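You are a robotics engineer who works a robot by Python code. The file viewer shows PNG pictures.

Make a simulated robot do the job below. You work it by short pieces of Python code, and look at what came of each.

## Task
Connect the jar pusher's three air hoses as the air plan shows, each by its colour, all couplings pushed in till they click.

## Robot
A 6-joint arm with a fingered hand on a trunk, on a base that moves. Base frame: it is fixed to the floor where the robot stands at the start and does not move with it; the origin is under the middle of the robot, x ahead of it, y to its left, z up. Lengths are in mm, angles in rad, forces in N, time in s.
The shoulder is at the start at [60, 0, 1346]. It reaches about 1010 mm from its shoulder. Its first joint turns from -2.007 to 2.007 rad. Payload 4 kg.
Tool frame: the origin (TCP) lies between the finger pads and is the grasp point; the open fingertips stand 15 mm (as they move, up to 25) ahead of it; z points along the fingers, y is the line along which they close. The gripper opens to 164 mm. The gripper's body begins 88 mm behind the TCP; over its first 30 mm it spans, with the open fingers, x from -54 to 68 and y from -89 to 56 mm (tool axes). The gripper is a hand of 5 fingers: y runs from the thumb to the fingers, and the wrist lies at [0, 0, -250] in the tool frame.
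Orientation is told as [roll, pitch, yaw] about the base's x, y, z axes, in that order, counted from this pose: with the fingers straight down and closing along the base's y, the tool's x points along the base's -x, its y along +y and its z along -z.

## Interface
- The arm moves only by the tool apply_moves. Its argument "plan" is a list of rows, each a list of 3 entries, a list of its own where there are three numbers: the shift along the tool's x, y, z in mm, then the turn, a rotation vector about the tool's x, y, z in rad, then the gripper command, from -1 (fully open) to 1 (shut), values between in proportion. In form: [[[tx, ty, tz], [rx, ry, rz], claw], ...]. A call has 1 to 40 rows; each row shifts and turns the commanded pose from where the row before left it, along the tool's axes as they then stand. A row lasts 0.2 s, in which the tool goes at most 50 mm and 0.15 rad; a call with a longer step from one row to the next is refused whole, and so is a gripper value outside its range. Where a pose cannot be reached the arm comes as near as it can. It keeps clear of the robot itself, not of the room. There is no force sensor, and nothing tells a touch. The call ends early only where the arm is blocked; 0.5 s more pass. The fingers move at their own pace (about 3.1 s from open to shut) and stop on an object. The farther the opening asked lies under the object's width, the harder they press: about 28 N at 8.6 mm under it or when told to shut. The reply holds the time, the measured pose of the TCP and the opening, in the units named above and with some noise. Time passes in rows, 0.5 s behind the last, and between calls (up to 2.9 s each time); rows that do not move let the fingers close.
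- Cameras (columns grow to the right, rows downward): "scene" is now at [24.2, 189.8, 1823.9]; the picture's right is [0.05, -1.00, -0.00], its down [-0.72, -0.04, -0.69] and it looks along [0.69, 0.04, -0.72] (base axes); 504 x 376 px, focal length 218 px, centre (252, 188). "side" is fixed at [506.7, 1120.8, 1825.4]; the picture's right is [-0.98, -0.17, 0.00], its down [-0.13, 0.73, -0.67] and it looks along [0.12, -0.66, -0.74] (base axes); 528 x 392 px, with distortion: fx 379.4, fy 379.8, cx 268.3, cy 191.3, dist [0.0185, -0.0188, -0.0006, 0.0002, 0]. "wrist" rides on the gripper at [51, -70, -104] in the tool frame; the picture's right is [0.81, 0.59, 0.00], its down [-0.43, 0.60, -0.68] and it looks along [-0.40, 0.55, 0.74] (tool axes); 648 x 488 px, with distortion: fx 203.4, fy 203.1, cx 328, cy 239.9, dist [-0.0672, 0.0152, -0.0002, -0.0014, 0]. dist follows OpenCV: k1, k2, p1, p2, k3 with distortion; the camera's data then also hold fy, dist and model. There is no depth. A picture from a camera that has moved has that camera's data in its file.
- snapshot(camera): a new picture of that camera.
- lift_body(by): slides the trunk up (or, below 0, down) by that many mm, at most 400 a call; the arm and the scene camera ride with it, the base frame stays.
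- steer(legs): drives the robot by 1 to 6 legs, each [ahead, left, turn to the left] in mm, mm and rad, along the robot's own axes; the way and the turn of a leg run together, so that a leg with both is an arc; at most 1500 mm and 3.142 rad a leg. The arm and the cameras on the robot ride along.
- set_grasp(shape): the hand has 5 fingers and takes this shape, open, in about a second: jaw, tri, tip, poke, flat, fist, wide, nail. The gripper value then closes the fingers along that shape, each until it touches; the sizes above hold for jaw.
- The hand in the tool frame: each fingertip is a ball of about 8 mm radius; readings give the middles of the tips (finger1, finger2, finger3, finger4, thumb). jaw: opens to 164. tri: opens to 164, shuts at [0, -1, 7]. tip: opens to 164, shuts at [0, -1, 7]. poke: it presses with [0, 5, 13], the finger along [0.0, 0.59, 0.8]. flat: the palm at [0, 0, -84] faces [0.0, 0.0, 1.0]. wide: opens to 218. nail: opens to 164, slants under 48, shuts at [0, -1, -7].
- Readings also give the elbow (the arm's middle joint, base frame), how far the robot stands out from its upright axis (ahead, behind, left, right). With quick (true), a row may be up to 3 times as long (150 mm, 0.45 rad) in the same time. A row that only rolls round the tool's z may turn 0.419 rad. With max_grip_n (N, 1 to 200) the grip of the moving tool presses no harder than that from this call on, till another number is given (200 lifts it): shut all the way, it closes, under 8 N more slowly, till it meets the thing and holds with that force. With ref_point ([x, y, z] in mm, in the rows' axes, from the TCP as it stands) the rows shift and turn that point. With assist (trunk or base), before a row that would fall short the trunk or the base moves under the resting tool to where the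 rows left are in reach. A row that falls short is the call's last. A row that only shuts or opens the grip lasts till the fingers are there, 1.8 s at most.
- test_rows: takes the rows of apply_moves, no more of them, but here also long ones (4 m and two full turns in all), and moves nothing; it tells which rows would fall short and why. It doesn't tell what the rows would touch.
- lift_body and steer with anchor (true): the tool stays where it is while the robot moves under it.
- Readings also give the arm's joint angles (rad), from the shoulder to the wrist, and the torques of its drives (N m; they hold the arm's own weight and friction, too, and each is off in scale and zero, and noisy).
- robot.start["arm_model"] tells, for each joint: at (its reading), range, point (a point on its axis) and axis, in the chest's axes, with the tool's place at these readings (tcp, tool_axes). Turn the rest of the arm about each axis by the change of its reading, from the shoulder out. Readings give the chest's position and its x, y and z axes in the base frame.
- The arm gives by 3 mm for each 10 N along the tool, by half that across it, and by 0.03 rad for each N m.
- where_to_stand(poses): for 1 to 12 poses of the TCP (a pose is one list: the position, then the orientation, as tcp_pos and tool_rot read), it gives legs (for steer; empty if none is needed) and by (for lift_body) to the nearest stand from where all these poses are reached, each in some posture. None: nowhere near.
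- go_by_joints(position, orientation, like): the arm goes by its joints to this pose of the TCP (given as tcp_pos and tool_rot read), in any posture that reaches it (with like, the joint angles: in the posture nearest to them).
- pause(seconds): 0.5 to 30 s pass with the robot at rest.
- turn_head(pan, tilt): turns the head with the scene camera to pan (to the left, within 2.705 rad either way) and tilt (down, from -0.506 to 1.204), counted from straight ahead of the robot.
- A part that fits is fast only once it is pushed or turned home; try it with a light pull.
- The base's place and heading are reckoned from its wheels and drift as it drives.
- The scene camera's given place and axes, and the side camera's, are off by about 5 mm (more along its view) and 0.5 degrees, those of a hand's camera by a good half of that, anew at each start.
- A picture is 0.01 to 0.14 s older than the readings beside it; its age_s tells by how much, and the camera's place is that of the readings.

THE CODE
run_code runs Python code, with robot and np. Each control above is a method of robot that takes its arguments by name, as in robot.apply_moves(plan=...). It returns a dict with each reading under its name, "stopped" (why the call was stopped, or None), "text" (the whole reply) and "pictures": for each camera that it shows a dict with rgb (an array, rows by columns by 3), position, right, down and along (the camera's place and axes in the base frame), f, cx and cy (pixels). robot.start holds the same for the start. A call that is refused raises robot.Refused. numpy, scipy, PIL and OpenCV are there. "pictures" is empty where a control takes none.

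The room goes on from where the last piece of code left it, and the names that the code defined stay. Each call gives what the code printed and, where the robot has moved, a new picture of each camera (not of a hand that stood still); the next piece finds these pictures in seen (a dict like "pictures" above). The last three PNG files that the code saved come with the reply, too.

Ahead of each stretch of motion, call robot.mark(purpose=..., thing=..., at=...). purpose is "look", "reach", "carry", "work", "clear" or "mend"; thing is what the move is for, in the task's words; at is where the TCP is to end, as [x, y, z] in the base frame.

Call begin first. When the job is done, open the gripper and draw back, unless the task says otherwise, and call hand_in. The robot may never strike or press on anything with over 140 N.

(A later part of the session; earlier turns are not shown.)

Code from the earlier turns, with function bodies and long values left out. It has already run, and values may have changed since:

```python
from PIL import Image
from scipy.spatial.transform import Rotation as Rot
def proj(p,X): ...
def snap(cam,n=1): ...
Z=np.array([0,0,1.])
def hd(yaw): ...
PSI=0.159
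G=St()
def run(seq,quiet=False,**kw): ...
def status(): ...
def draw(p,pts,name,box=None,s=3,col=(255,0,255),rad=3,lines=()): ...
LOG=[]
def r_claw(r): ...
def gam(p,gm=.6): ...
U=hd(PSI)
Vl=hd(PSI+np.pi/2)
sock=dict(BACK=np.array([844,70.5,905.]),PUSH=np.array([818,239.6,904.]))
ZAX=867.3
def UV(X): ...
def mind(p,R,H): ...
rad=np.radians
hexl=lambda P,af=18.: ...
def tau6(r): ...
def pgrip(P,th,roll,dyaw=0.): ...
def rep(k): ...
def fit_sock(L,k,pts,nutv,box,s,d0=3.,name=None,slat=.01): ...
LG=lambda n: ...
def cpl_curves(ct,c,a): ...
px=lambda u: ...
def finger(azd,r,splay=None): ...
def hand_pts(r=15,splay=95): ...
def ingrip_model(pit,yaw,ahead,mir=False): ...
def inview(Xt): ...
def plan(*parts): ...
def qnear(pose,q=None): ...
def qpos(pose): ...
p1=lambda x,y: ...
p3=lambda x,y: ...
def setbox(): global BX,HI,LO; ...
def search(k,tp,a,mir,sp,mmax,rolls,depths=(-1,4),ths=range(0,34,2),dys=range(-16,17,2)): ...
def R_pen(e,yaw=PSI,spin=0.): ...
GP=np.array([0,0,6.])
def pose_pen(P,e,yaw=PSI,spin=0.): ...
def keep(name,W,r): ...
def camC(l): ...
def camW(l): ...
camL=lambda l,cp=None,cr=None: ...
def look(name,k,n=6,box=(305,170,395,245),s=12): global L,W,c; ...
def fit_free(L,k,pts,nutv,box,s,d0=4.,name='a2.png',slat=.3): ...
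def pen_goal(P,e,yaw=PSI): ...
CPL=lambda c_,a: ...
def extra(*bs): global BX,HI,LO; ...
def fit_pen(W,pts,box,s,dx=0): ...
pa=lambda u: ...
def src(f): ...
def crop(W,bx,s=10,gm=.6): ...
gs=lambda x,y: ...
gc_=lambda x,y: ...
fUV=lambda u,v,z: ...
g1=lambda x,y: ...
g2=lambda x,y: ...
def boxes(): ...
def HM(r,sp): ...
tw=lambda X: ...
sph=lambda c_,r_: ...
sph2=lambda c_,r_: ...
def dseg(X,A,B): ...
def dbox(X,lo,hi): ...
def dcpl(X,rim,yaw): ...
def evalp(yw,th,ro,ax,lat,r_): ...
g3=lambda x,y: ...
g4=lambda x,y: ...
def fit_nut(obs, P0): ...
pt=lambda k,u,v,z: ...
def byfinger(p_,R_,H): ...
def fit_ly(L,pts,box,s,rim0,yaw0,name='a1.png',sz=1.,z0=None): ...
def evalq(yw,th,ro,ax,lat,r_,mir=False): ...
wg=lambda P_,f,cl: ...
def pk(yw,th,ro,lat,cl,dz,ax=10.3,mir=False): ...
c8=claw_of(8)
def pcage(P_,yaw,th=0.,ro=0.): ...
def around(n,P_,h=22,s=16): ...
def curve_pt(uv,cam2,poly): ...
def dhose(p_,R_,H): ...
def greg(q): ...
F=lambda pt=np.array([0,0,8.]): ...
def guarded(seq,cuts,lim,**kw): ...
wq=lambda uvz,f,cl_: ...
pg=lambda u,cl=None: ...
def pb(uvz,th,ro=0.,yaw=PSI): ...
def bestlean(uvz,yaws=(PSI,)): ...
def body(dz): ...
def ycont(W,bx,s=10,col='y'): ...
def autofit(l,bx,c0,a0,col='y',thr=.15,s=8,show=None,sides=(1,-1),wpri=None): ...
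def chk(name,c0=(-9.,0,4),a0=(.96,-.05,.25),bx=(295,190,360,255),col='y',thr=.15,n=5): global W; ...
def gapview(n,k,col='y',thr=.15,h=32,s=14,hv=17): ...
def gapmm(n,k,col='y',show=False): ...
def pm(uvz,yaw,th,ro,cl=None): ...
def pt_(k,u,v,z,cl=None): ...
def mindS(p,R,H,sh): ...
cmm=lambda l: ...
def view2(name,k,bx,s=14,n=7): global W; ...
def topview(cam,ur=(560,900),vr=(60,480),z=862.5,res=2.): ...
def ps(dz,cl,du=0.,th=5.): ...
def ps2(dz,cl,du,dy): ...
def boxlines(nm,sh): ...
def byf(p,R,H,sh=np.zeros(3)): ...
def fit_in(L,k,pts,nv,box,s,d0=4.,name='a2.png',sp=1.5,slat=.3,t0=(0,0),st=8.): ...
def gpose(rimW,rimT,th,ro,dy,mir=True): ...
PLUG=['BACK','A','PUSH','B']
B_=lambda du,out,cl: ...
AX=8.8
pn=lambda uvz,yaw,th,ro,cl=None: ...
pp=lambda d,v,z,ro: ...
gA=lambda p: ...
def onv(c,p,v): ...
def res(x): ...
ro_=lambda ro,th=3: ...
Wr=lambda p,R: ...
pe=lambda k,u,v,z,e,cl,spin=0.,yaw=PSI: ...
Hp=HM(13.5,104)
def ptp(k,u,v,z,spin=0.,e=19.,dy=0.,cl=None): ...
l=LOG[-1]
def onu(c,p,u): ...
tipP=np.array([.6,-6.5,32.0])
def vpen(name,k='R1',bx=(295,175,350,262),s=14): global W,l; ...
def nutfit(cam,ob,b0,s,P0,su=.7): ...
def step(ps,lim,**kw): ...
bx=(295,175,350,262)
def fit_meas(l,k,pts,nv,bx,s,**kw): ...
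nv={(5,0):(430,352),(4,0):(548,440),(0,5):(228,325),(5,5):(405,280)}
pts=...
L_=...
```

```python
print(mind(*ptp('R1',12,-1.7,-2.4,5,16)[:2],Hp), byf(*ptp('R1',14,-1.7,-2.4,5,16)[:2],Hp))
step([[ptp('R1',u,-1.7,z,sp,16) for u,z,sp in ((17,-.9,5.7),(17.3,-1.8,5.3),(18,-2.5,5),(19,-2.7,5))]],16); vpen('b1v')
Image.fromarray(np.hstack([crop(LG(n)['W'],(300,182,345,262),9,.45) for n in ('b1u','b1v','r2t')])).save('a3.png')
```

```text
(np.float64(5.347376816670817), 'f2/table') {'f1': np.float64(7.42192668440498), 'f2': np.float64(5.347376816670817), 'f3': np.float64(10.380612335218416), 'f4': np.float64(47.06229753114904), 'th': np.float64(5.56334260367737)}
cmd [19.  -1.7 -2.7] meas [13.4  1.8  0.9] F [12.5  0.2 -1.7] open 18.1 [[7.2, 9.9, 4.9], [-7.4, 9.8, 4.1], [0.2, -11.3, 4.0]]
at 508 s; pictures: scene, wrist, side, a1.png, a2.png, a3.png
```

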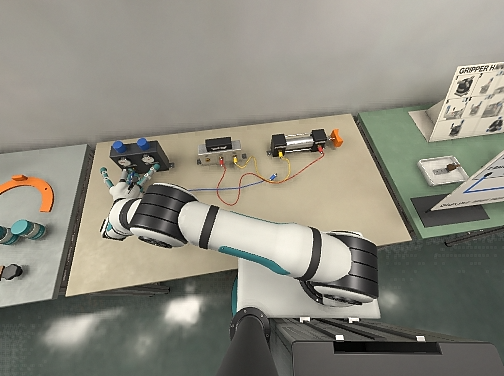

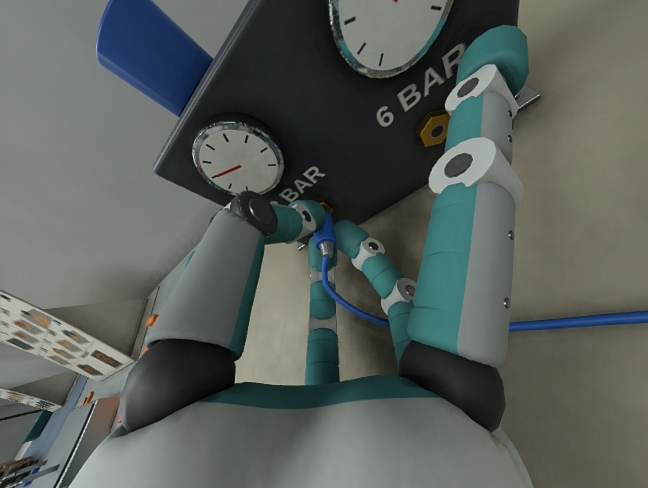

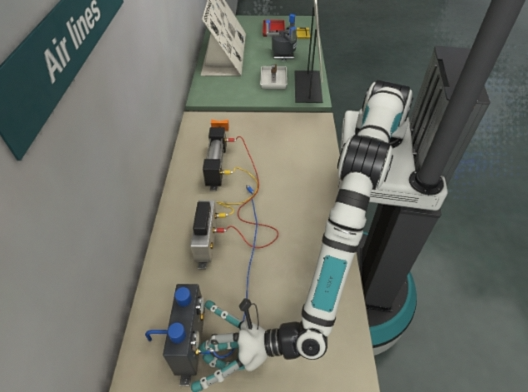

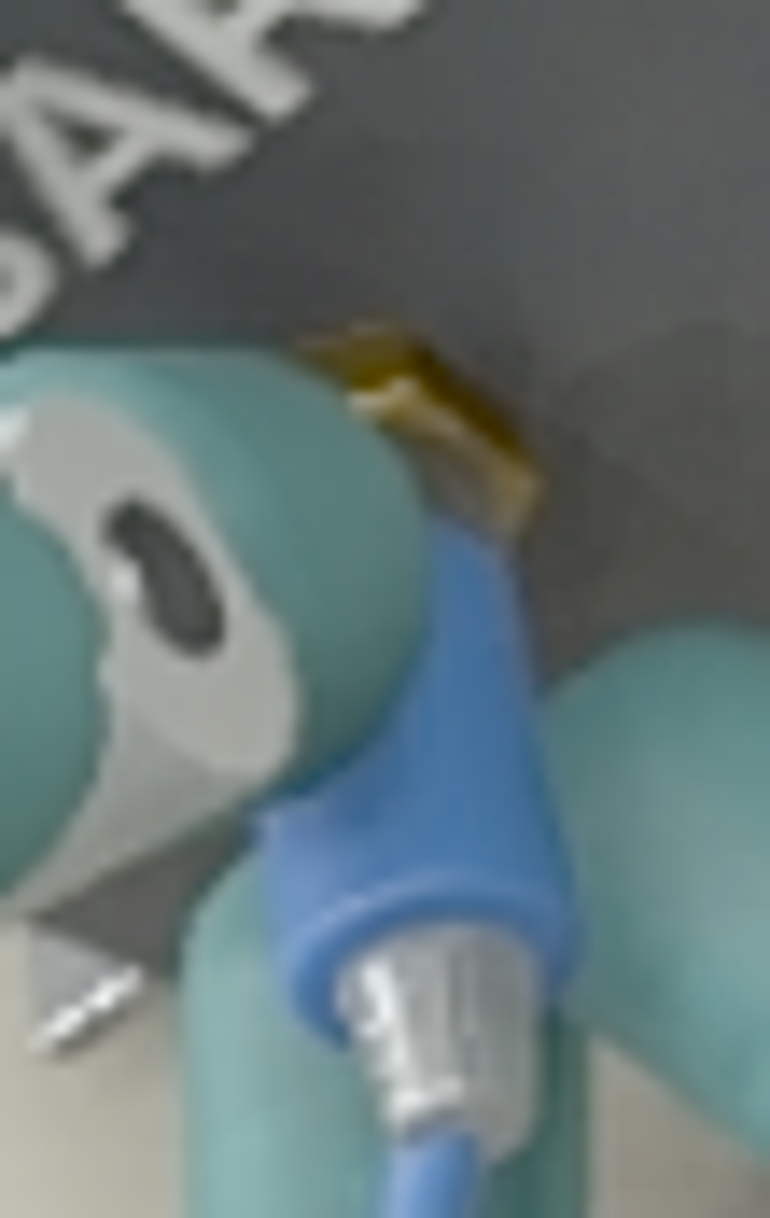

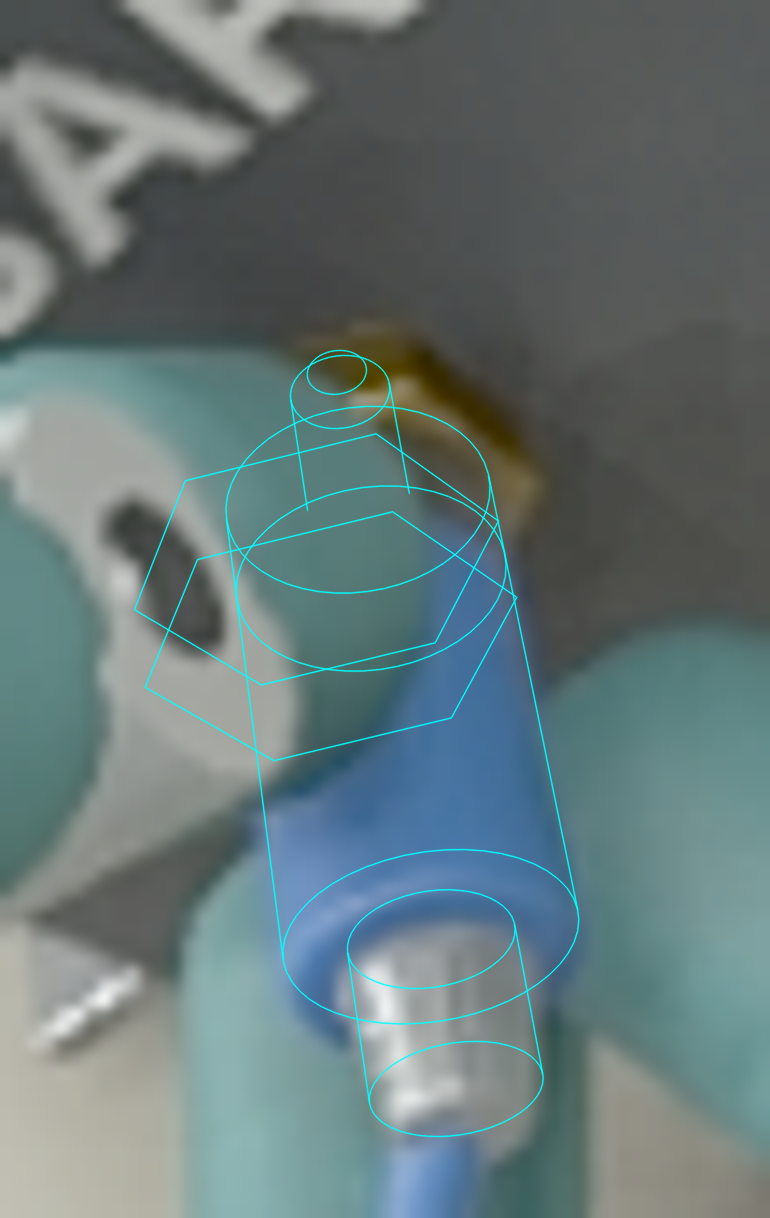

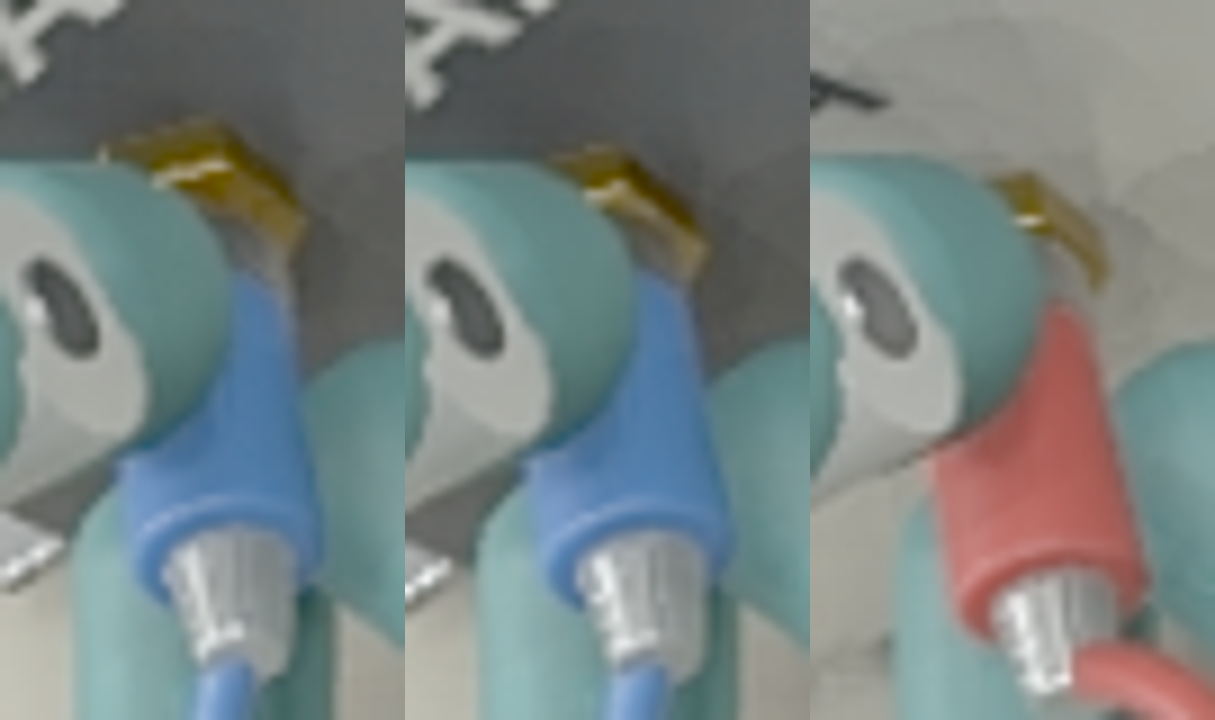

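```python
step([[ptp('R1',u,-2,-2.7,5,16) for u in (20.8,22.5,23.6)]],16); vpen('b1w')
Image.fromarray(np.hstack([crop(LG(n)['W'],(305,188,345,232),12,.45) for n in ('b1v','b1w','r2t')])).save('a3.png')
```

```text
cmd [23.6 -2.  -2.7] meas [13.7  1.4 -0.2] F [21.5  0.7 -2.6] open 18.7 [[7.1, 10.5, 5.1], [-7.4, 9.8, 4.1], [0.1, -11.4, 3.0]]
at 509 s; pictures: scene, wrist, side, a1.png, a2.png, a3.png
```

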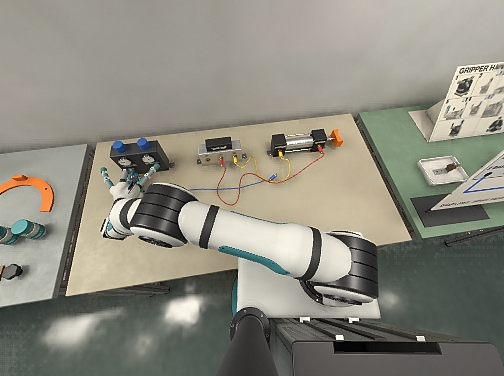

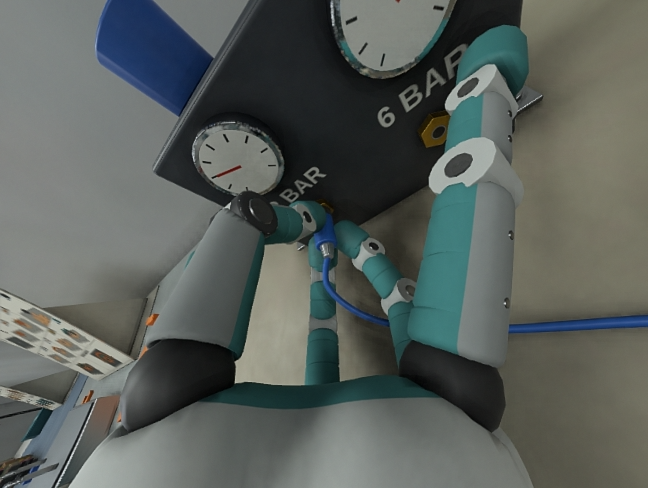

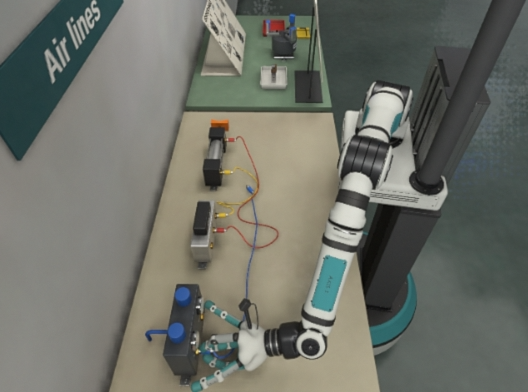

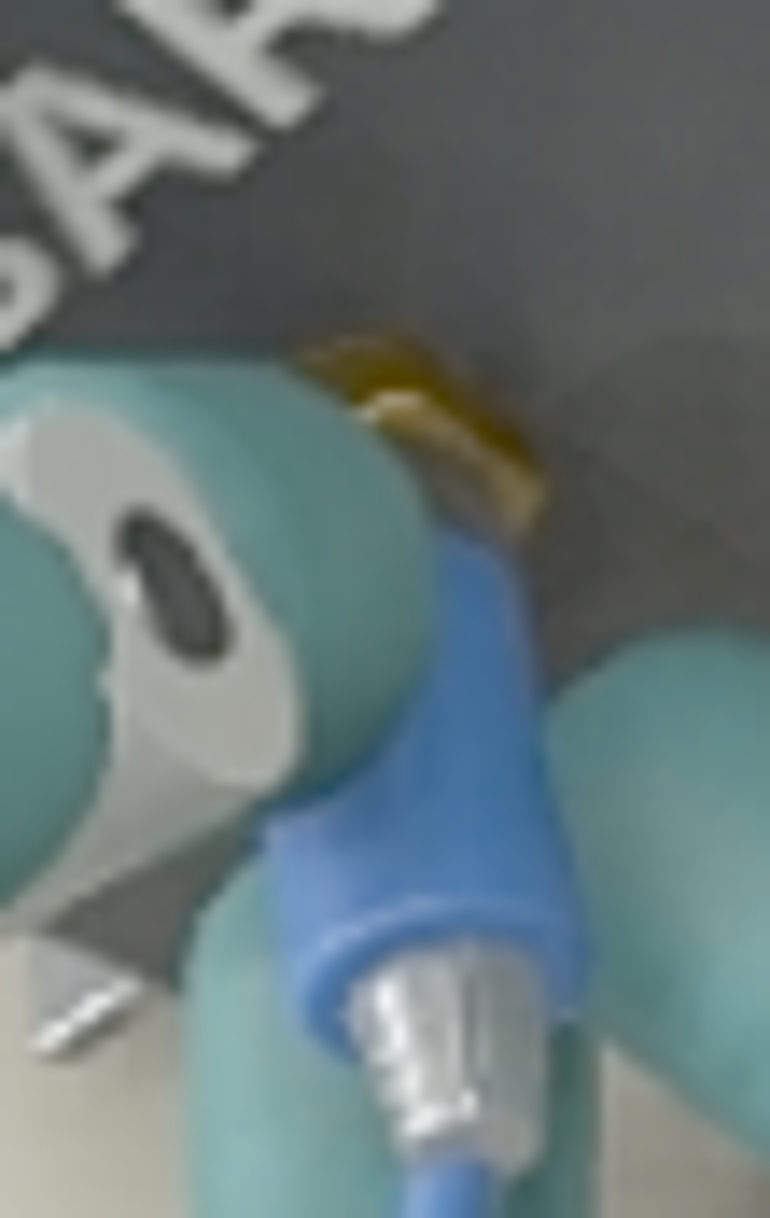

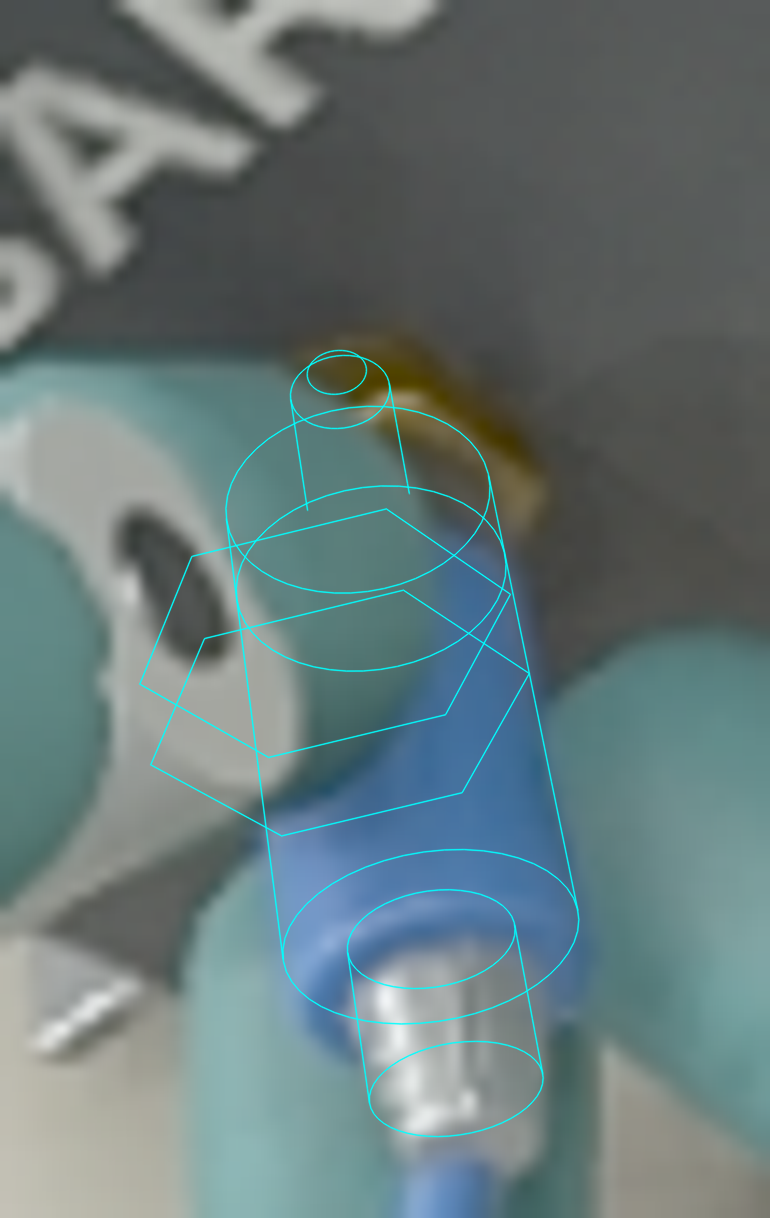

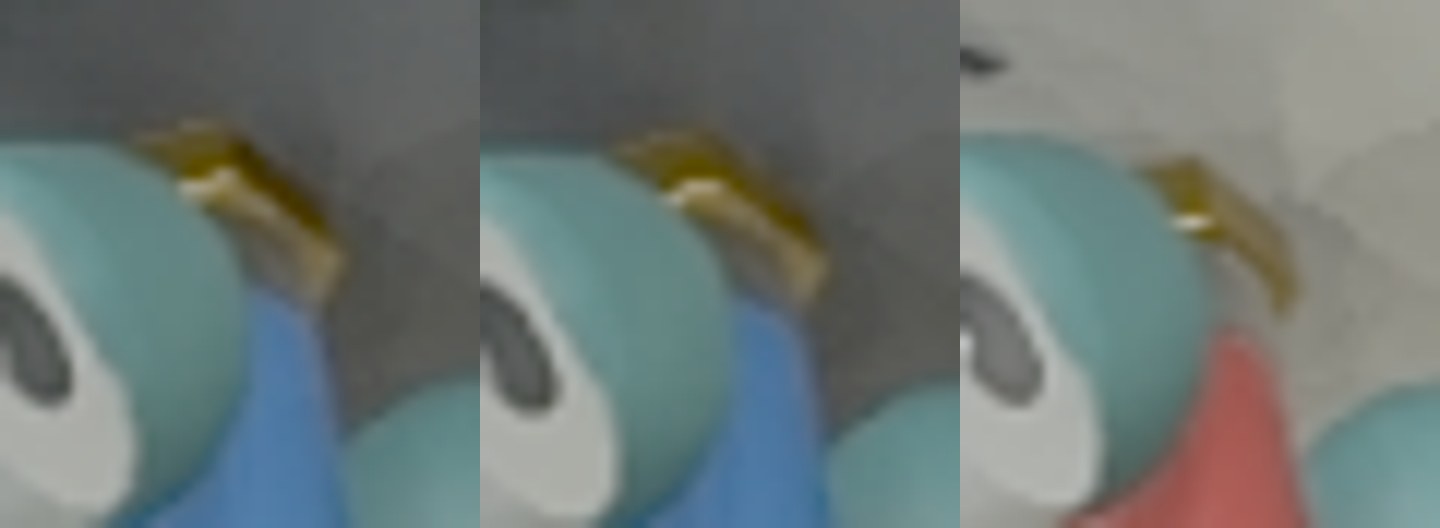

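```python
step([[ptp('R1',u,v,-2.3,5,16) for u,v in ((20,-1.6),(16,-1),(12.5,-.4),(9.5,0),(7.5,.2))]],30); vpen('b1x')
Image.fromarray(np.hstack([crop(LG(n)['W'],(305,188,345,232),12,.45) for n in ('b1w','b1x','r2u')])).save('a3.png')
```

```text
cmd [ 7.5  0.2 -2.3] meas [11.1  1.2  1.1] F [-5.3  0.1 -0.8] open 18.0 [[7.6, 9.6, 5.0], [-7.7, 9.2, 3.8], [0.2, -11.2, 3.7]]
at 510 s; pictures: scene, wrist, side, a1.png, a2.png, a3.png
```

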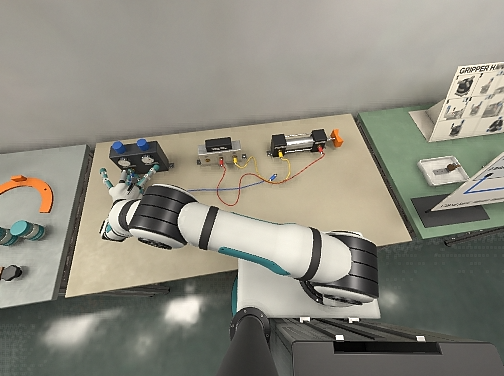

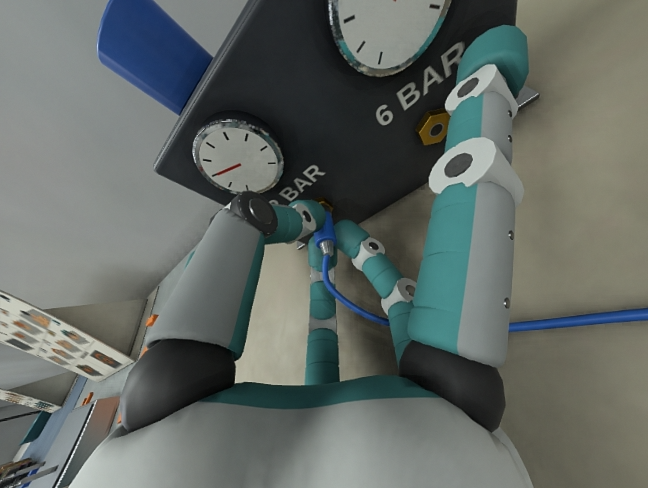

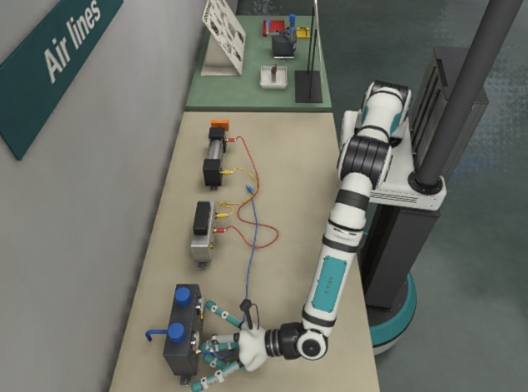

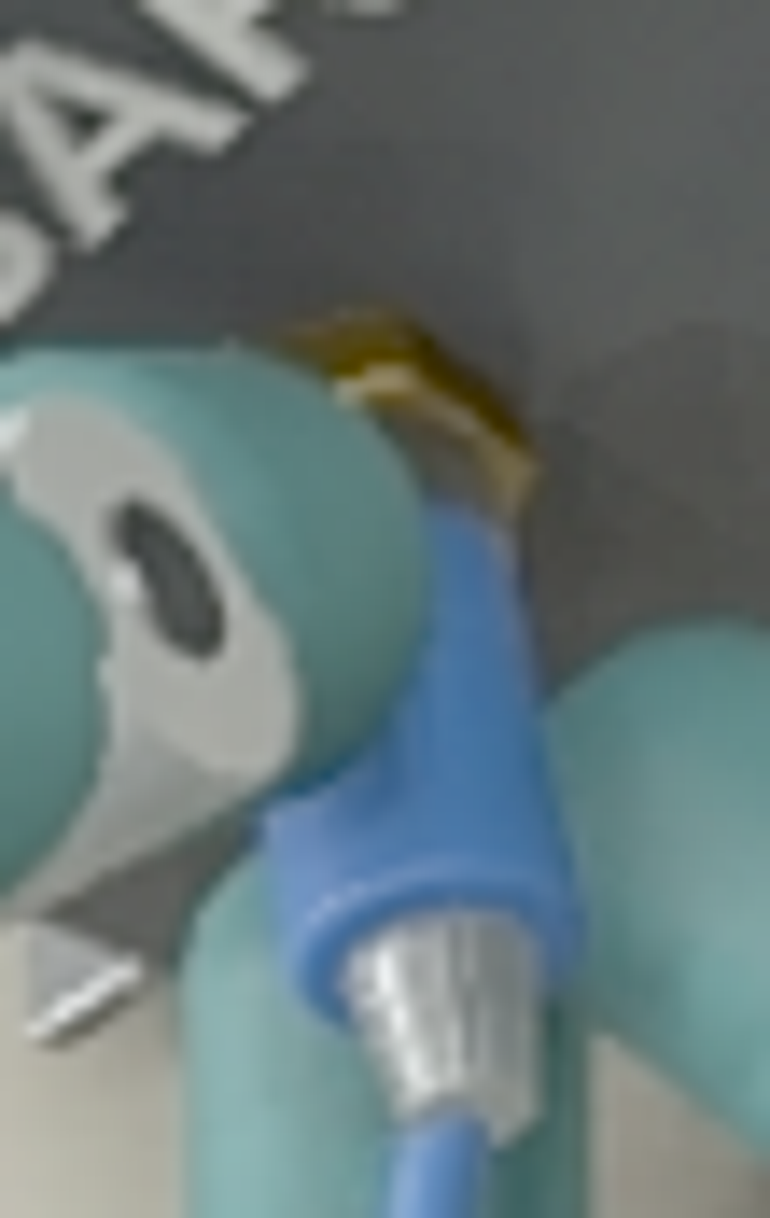

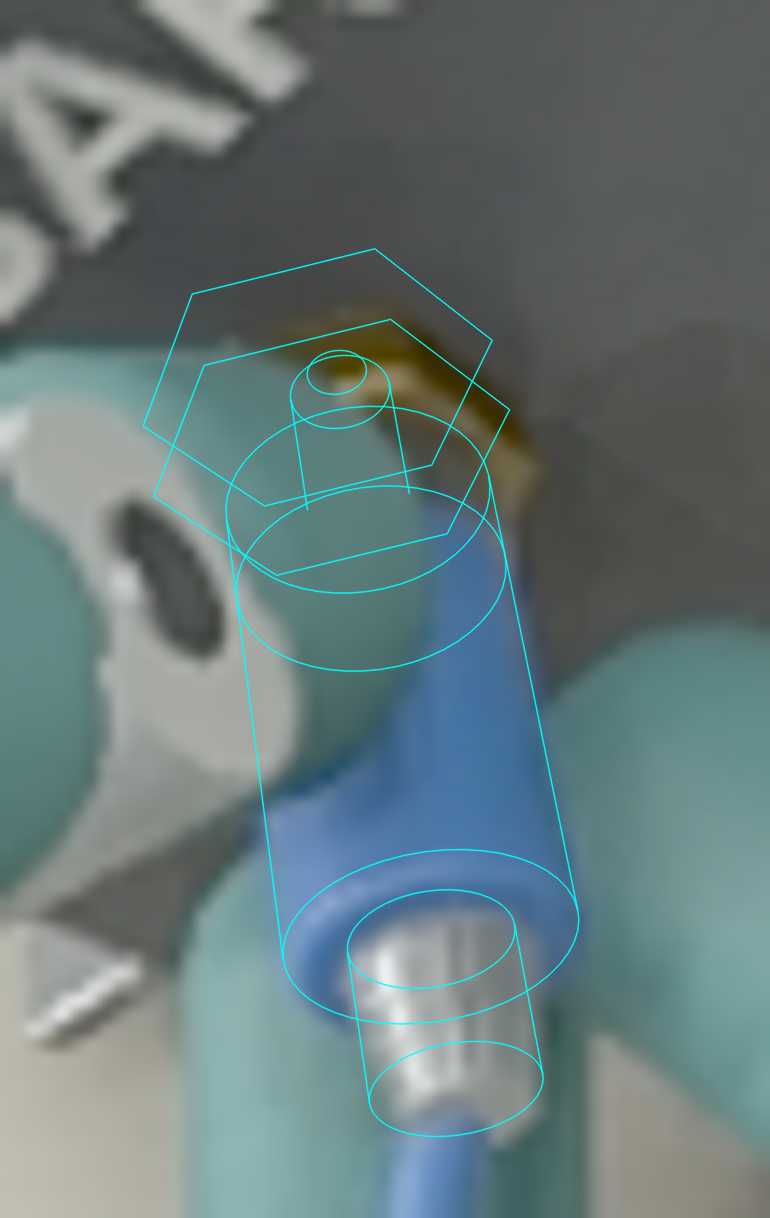

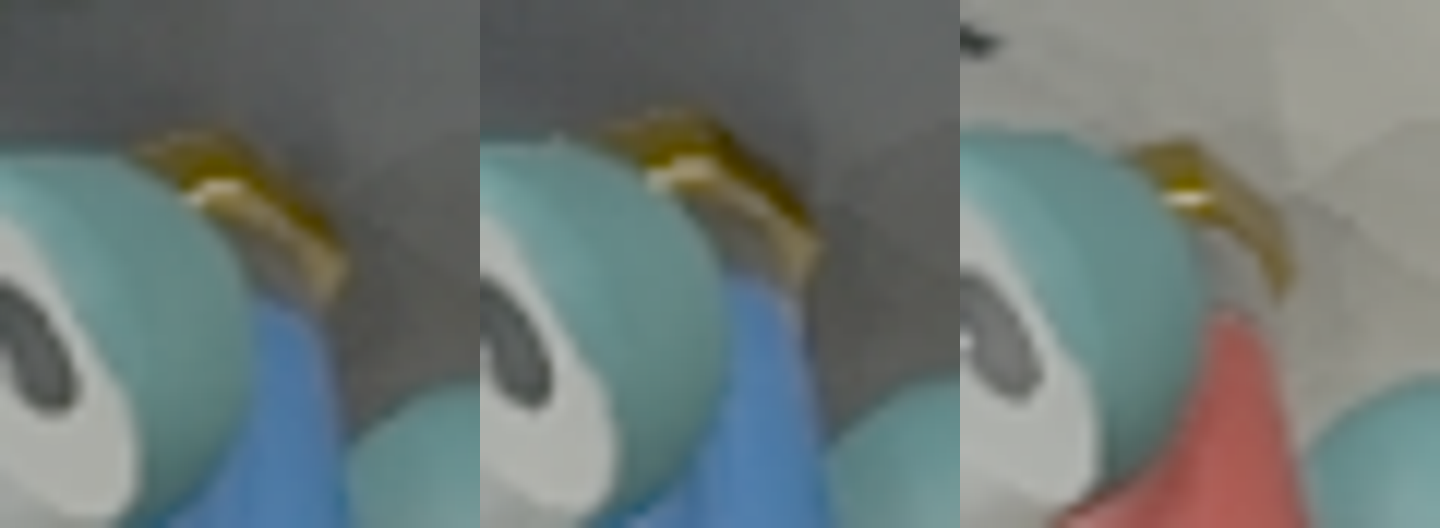

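```python
Sd=snap('side',8); Sc=snap('scene',8)
Image.fromarray(crop(Sd,(210,155,290,255),14,.7)).save('a1.png')
Image.fromarray(crop(Sc,(205,135,315,215),14,.7)).save('a2.png')
Image.fromarray(np.hstack([topview(c,(620,880),(20,420),865,1.9) for c in (Sd,Sc)])).save('a3.png')
```

```text
at 510 s; pictures: a1.png, a2.png, a3.png
```

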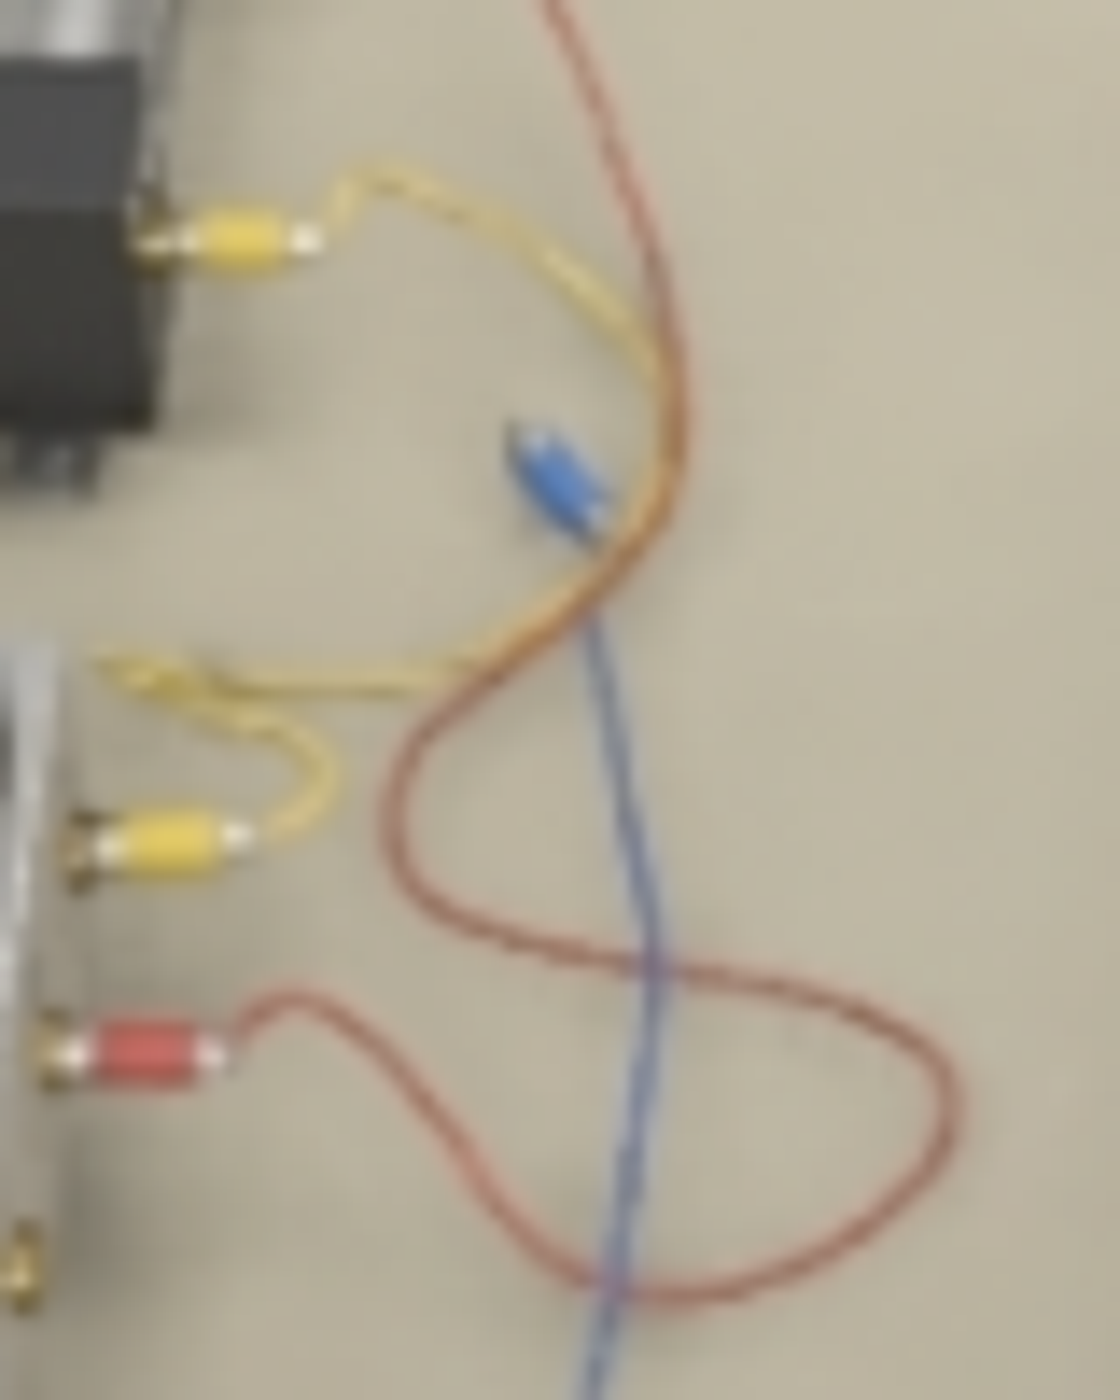

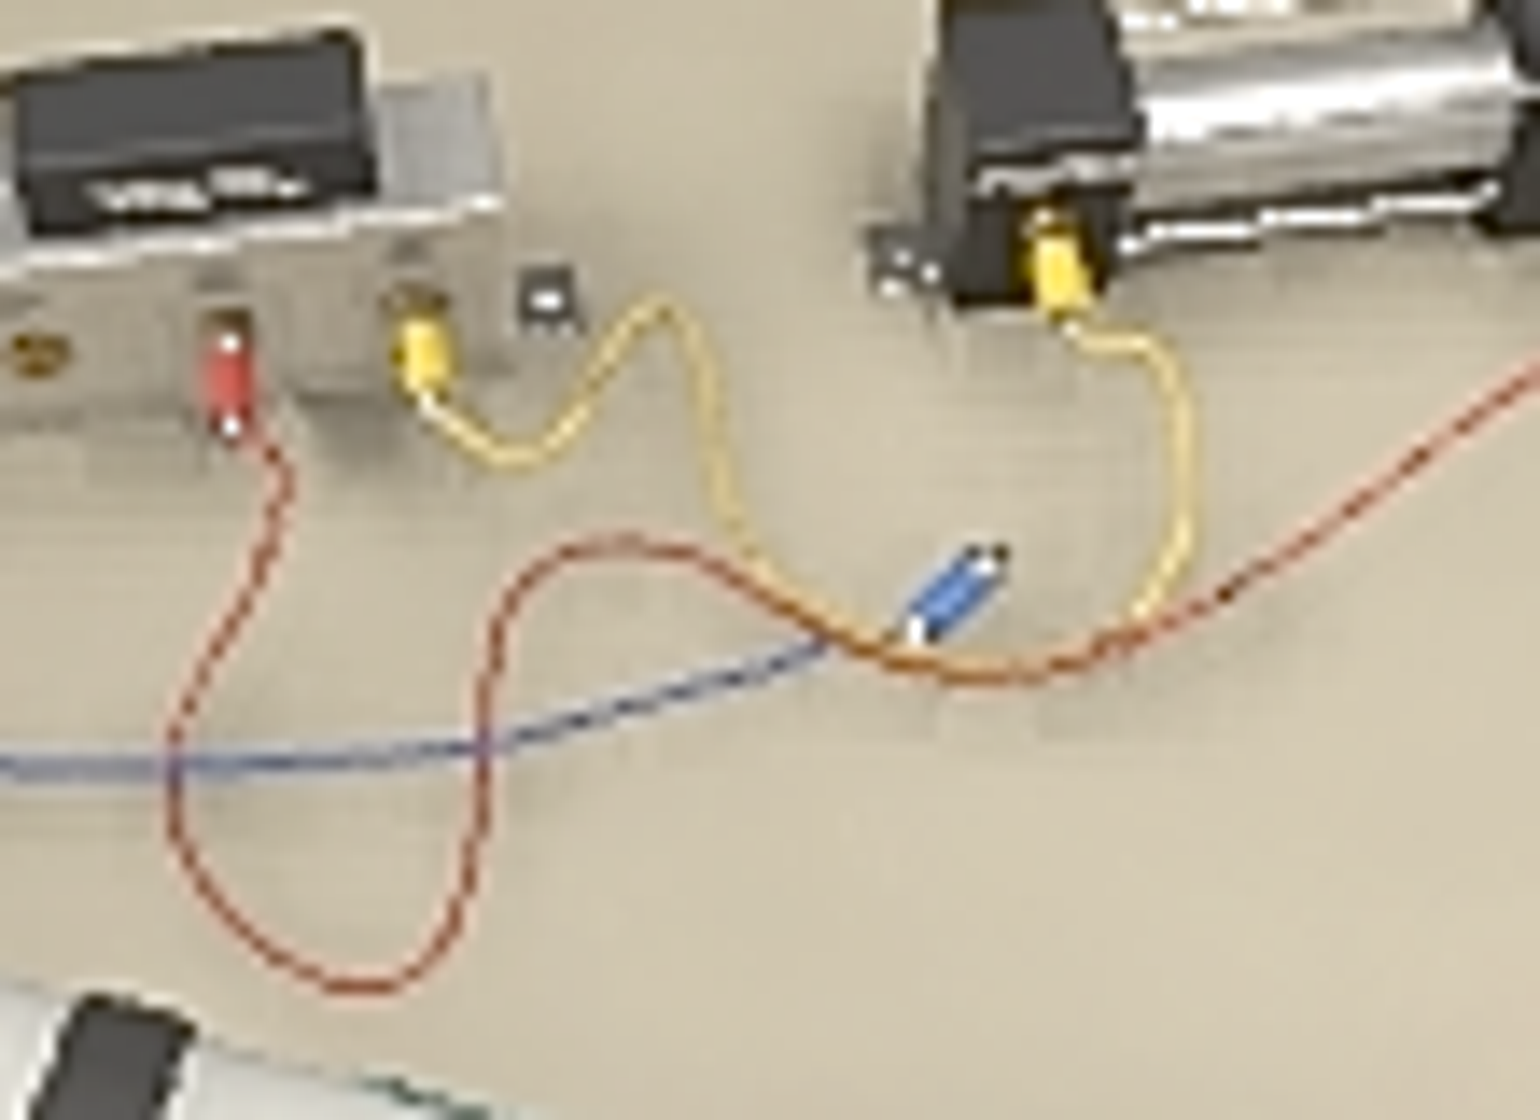

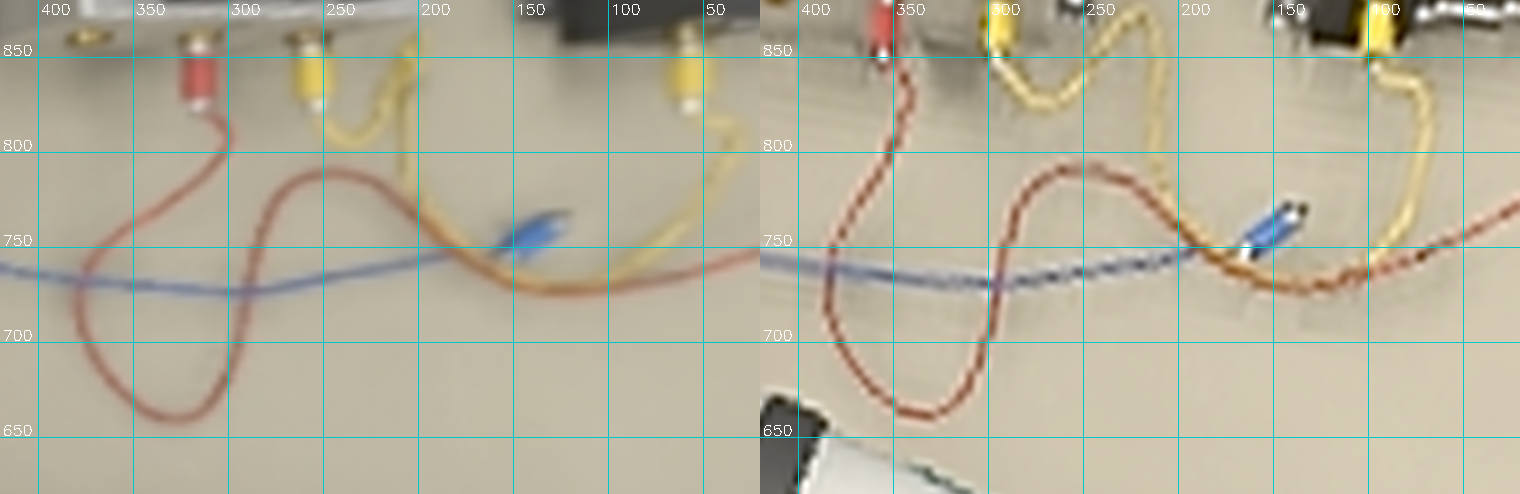

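```python
PLUG.append('R1'); sock['R1']=fUV(843.6,701.0,902.0); setbox()
pc0=G.pc.copy(); Rc0=G.Rc.copy(); gp0=pc0+Rc0@GP; print(UV(gp0)-UV(sock['R1']))
def pr(du,dz,e,sp,r,dv=0): 
    R=Rot.from_rotvec(U*rad(sp)).as_matrix()@R_pen(rad(e)); return gp0+du*U+dv*Vl+dz*Z-R@GP,R,(r_claw(r) if r else c8)
relq=[pr(3,.3,16,5,0),pr(3,.5,16,5,17),pr(.5,1.5,17,5,21.5),pr(-4,4,19,4.5,26),pr(-8,8.5,21.5,4,30),pr(-11,16,23,3,32),pr(-14,27,25,2,32),pr(-17,39,27,1,32),pr(-19,48,28,0,32)]
for (p,R,c),r in zip(relq,(13.5,17,21.5,26,30,32,32,32,32)): print(r,{k:round(float(v),1) for k,v in byf(p+np.array([1,1.5,2.]),R,HM(r,104 if r<20 else 118)).items()})
yn=PSI-.98; rn=fUV(757,149,ZAX)-10.9*hd(yn)
for mir in (False,True):
    for H_,nm in ((HM(20,118),'open'),(HM(14,95),'shut')):
        p,R,c=pk(yn,5,0,0,c8,-2,ax=AX,mir=mir); print(mir,nm,{k:round(float(v),1) for k,v in byf(p,R,H_).items()},UV(p+R@np.array([-113 if mir else 113,-37,-11.])),np.round(qnear((p,R),np.array([-.3,.6,2,0,.6,-.4 if mir else 2.7])),2))
```

```text
[-19.88   1.02   0.67]
13.5 {'f1': 7.2, 'f2': -6.3, 'f3': -3.3, 'f4': 51.4, 'th': 1.4}
17 {'f1': 7.0, 'f2': -3.6, 'f3': -0.4, 'f4': 51.4, 'th': 4.9}
21.5 {'f1': 15.7, 'f2': -0.5, 'f3': 3.2, 'f4': 63.7, 'th': 5.3}
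26 {'f1': 16.5, 'f2': 1.4, 'f3': 5.9, 'f4': 66.0, 'th': 3.0}
30 {'f1': 17.0, 'f2': 1.6, 'f3': 7.5, 'f4': 67.8, 'th': 2.2}
32 {'f1': 17.6, 'f2': 1.4, 'f3': 8.3, 'f4': 69.7, 'th': 3.7}
32 {'f1': 19.1, 'f2': 3.8, 'f3': 9.2, 'f4': 71.2, 'th': 5.6}
32 {'f1': 21.5, 'f2': 11.1, 'f3': 14.7, 'f4': 72.8, 'th': 7.6}
32 {'f1': 25.4, 'f2': 19.4, 'f3': 21.4, 'f4': 74.3, 'th': 9.1}
False open {'f1': -4.5, 'f2': -0.8, 'f3': -2.8, 'f4': 4.9, 'th': -1.8} [847.51  78.68 894.08] [-0.29  0.5   2.25 -0.23  0.35  2.9 ]
False shut {'f1': -9.0, 'f2': -1.1, 'f3': -2.5, 'f4': -8.1, 'th': -1.8} [847.51  78.68 894.08] [-0.29  0.5   2.25 -0.23  0.35  2.9 ]
True open {'f1': 4.9, 'f2': -2.8, 'f3': -0.8, 'f4': 24.5, 'th': -1.8} [787.71  38.58 894.08] [-0.29  0.51  2.25 -0.22  0.36 -0.25]
True shut {'f1': -8.1, 'f2': -2.5, 'f3': -1.1, 'f4': 7.7, 'th': -1.8} [787.71  38.58 894.08] [-0.29  0.51  2.25 -0.22  0.36 -0.25]
at 510 s; pictures: none, as the robot has not moved
```

```python
relq=[pr(3,.3,16,5,0),pr(3,.5,16,5,17),pr(.5,1.5,17,5,21.5,.3),pr(-5,4,19,4,26,.6),pr(-10,8.5,21.5,3,30,1),pr(-14,16,23,2,32,1),pr(-17,27,25,1,32,1),pr(-20,39,27,0,32,0),pr(-22,48,28,0,32,-1)]
print([round(float(mind(p+np.array([1,1.5,2.]),R,HM(r,118))[0]),1) for (p,R,c),r in zip(relq,(13.5,17,21.5,26,30,32,32,32,32))])
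robot.mark(purpose='clear',thing='blue coupling in the 2 BAR port',at=[float(x) for x in relq[-1][0]])
run(relq); print(F())
W=snap('wrist',1); W=snap('wrist',8); keep('b1y',W,G.r); l=LOG[-1]
Image.fromarray(gam(W,.6)['rgb']).resize((1296,976),Image.BICUBIC).save('a3.png')
u=np.round(proj(camL(l),sock['R1']-12*U)).astype(int); bx=(u[0]-25,u[1]-32,u[0]+25,u[1]+33); print(bx)
Image.fromarray(crop(W,bx,14,.45)).save('a1.png')
draw(gam(camL(l),.45),[],'a2.png',bx,14,lines=[hexl(sock['R1'],16),hexl(sock['R1']+5*U,16)]+list(cpl_curves(camL(l),sock['R1']+(9.5-36.7)*U,U).values()),col=(0,255,255))
print(gapmm('b1y','R1','b'))
```

```text
[-6.3, -3.6, -0.6, 1.1, 1.1, 2.5, 5.4, 10.6, 12.1]
t 512.7 p [677.  819.6 956.4] err [1.6 1.3 2.9] rot err mrad [-3.5  2.6  0.2] open 48.7
 tips [[112.6, -36.1, -10.4], [19.2, 25.8, 6.3], [-19.7, 25.4, 6.9], [-112.2, -35.7, -10.0], [-0.6, -32.2, 6.3]]
 q [-1.365, 1.021, 0.0, 1.361, -1.456, 0.977, -0.888] tau [1.0, -27.67, 0.88, -7.12, -0.79, 0.58, -0.21]
[ 0.99  0.15 -0.69]
(np.int64(317), np.int64(183), np.int64(367), np.int64(248))
(np.float64(4.6), array([4.8, 4.8, 4.6, 4.5, 4.2]))
at 513 s; pictures: scene, wrist, side, a3.png, a1.png, a2.png
```

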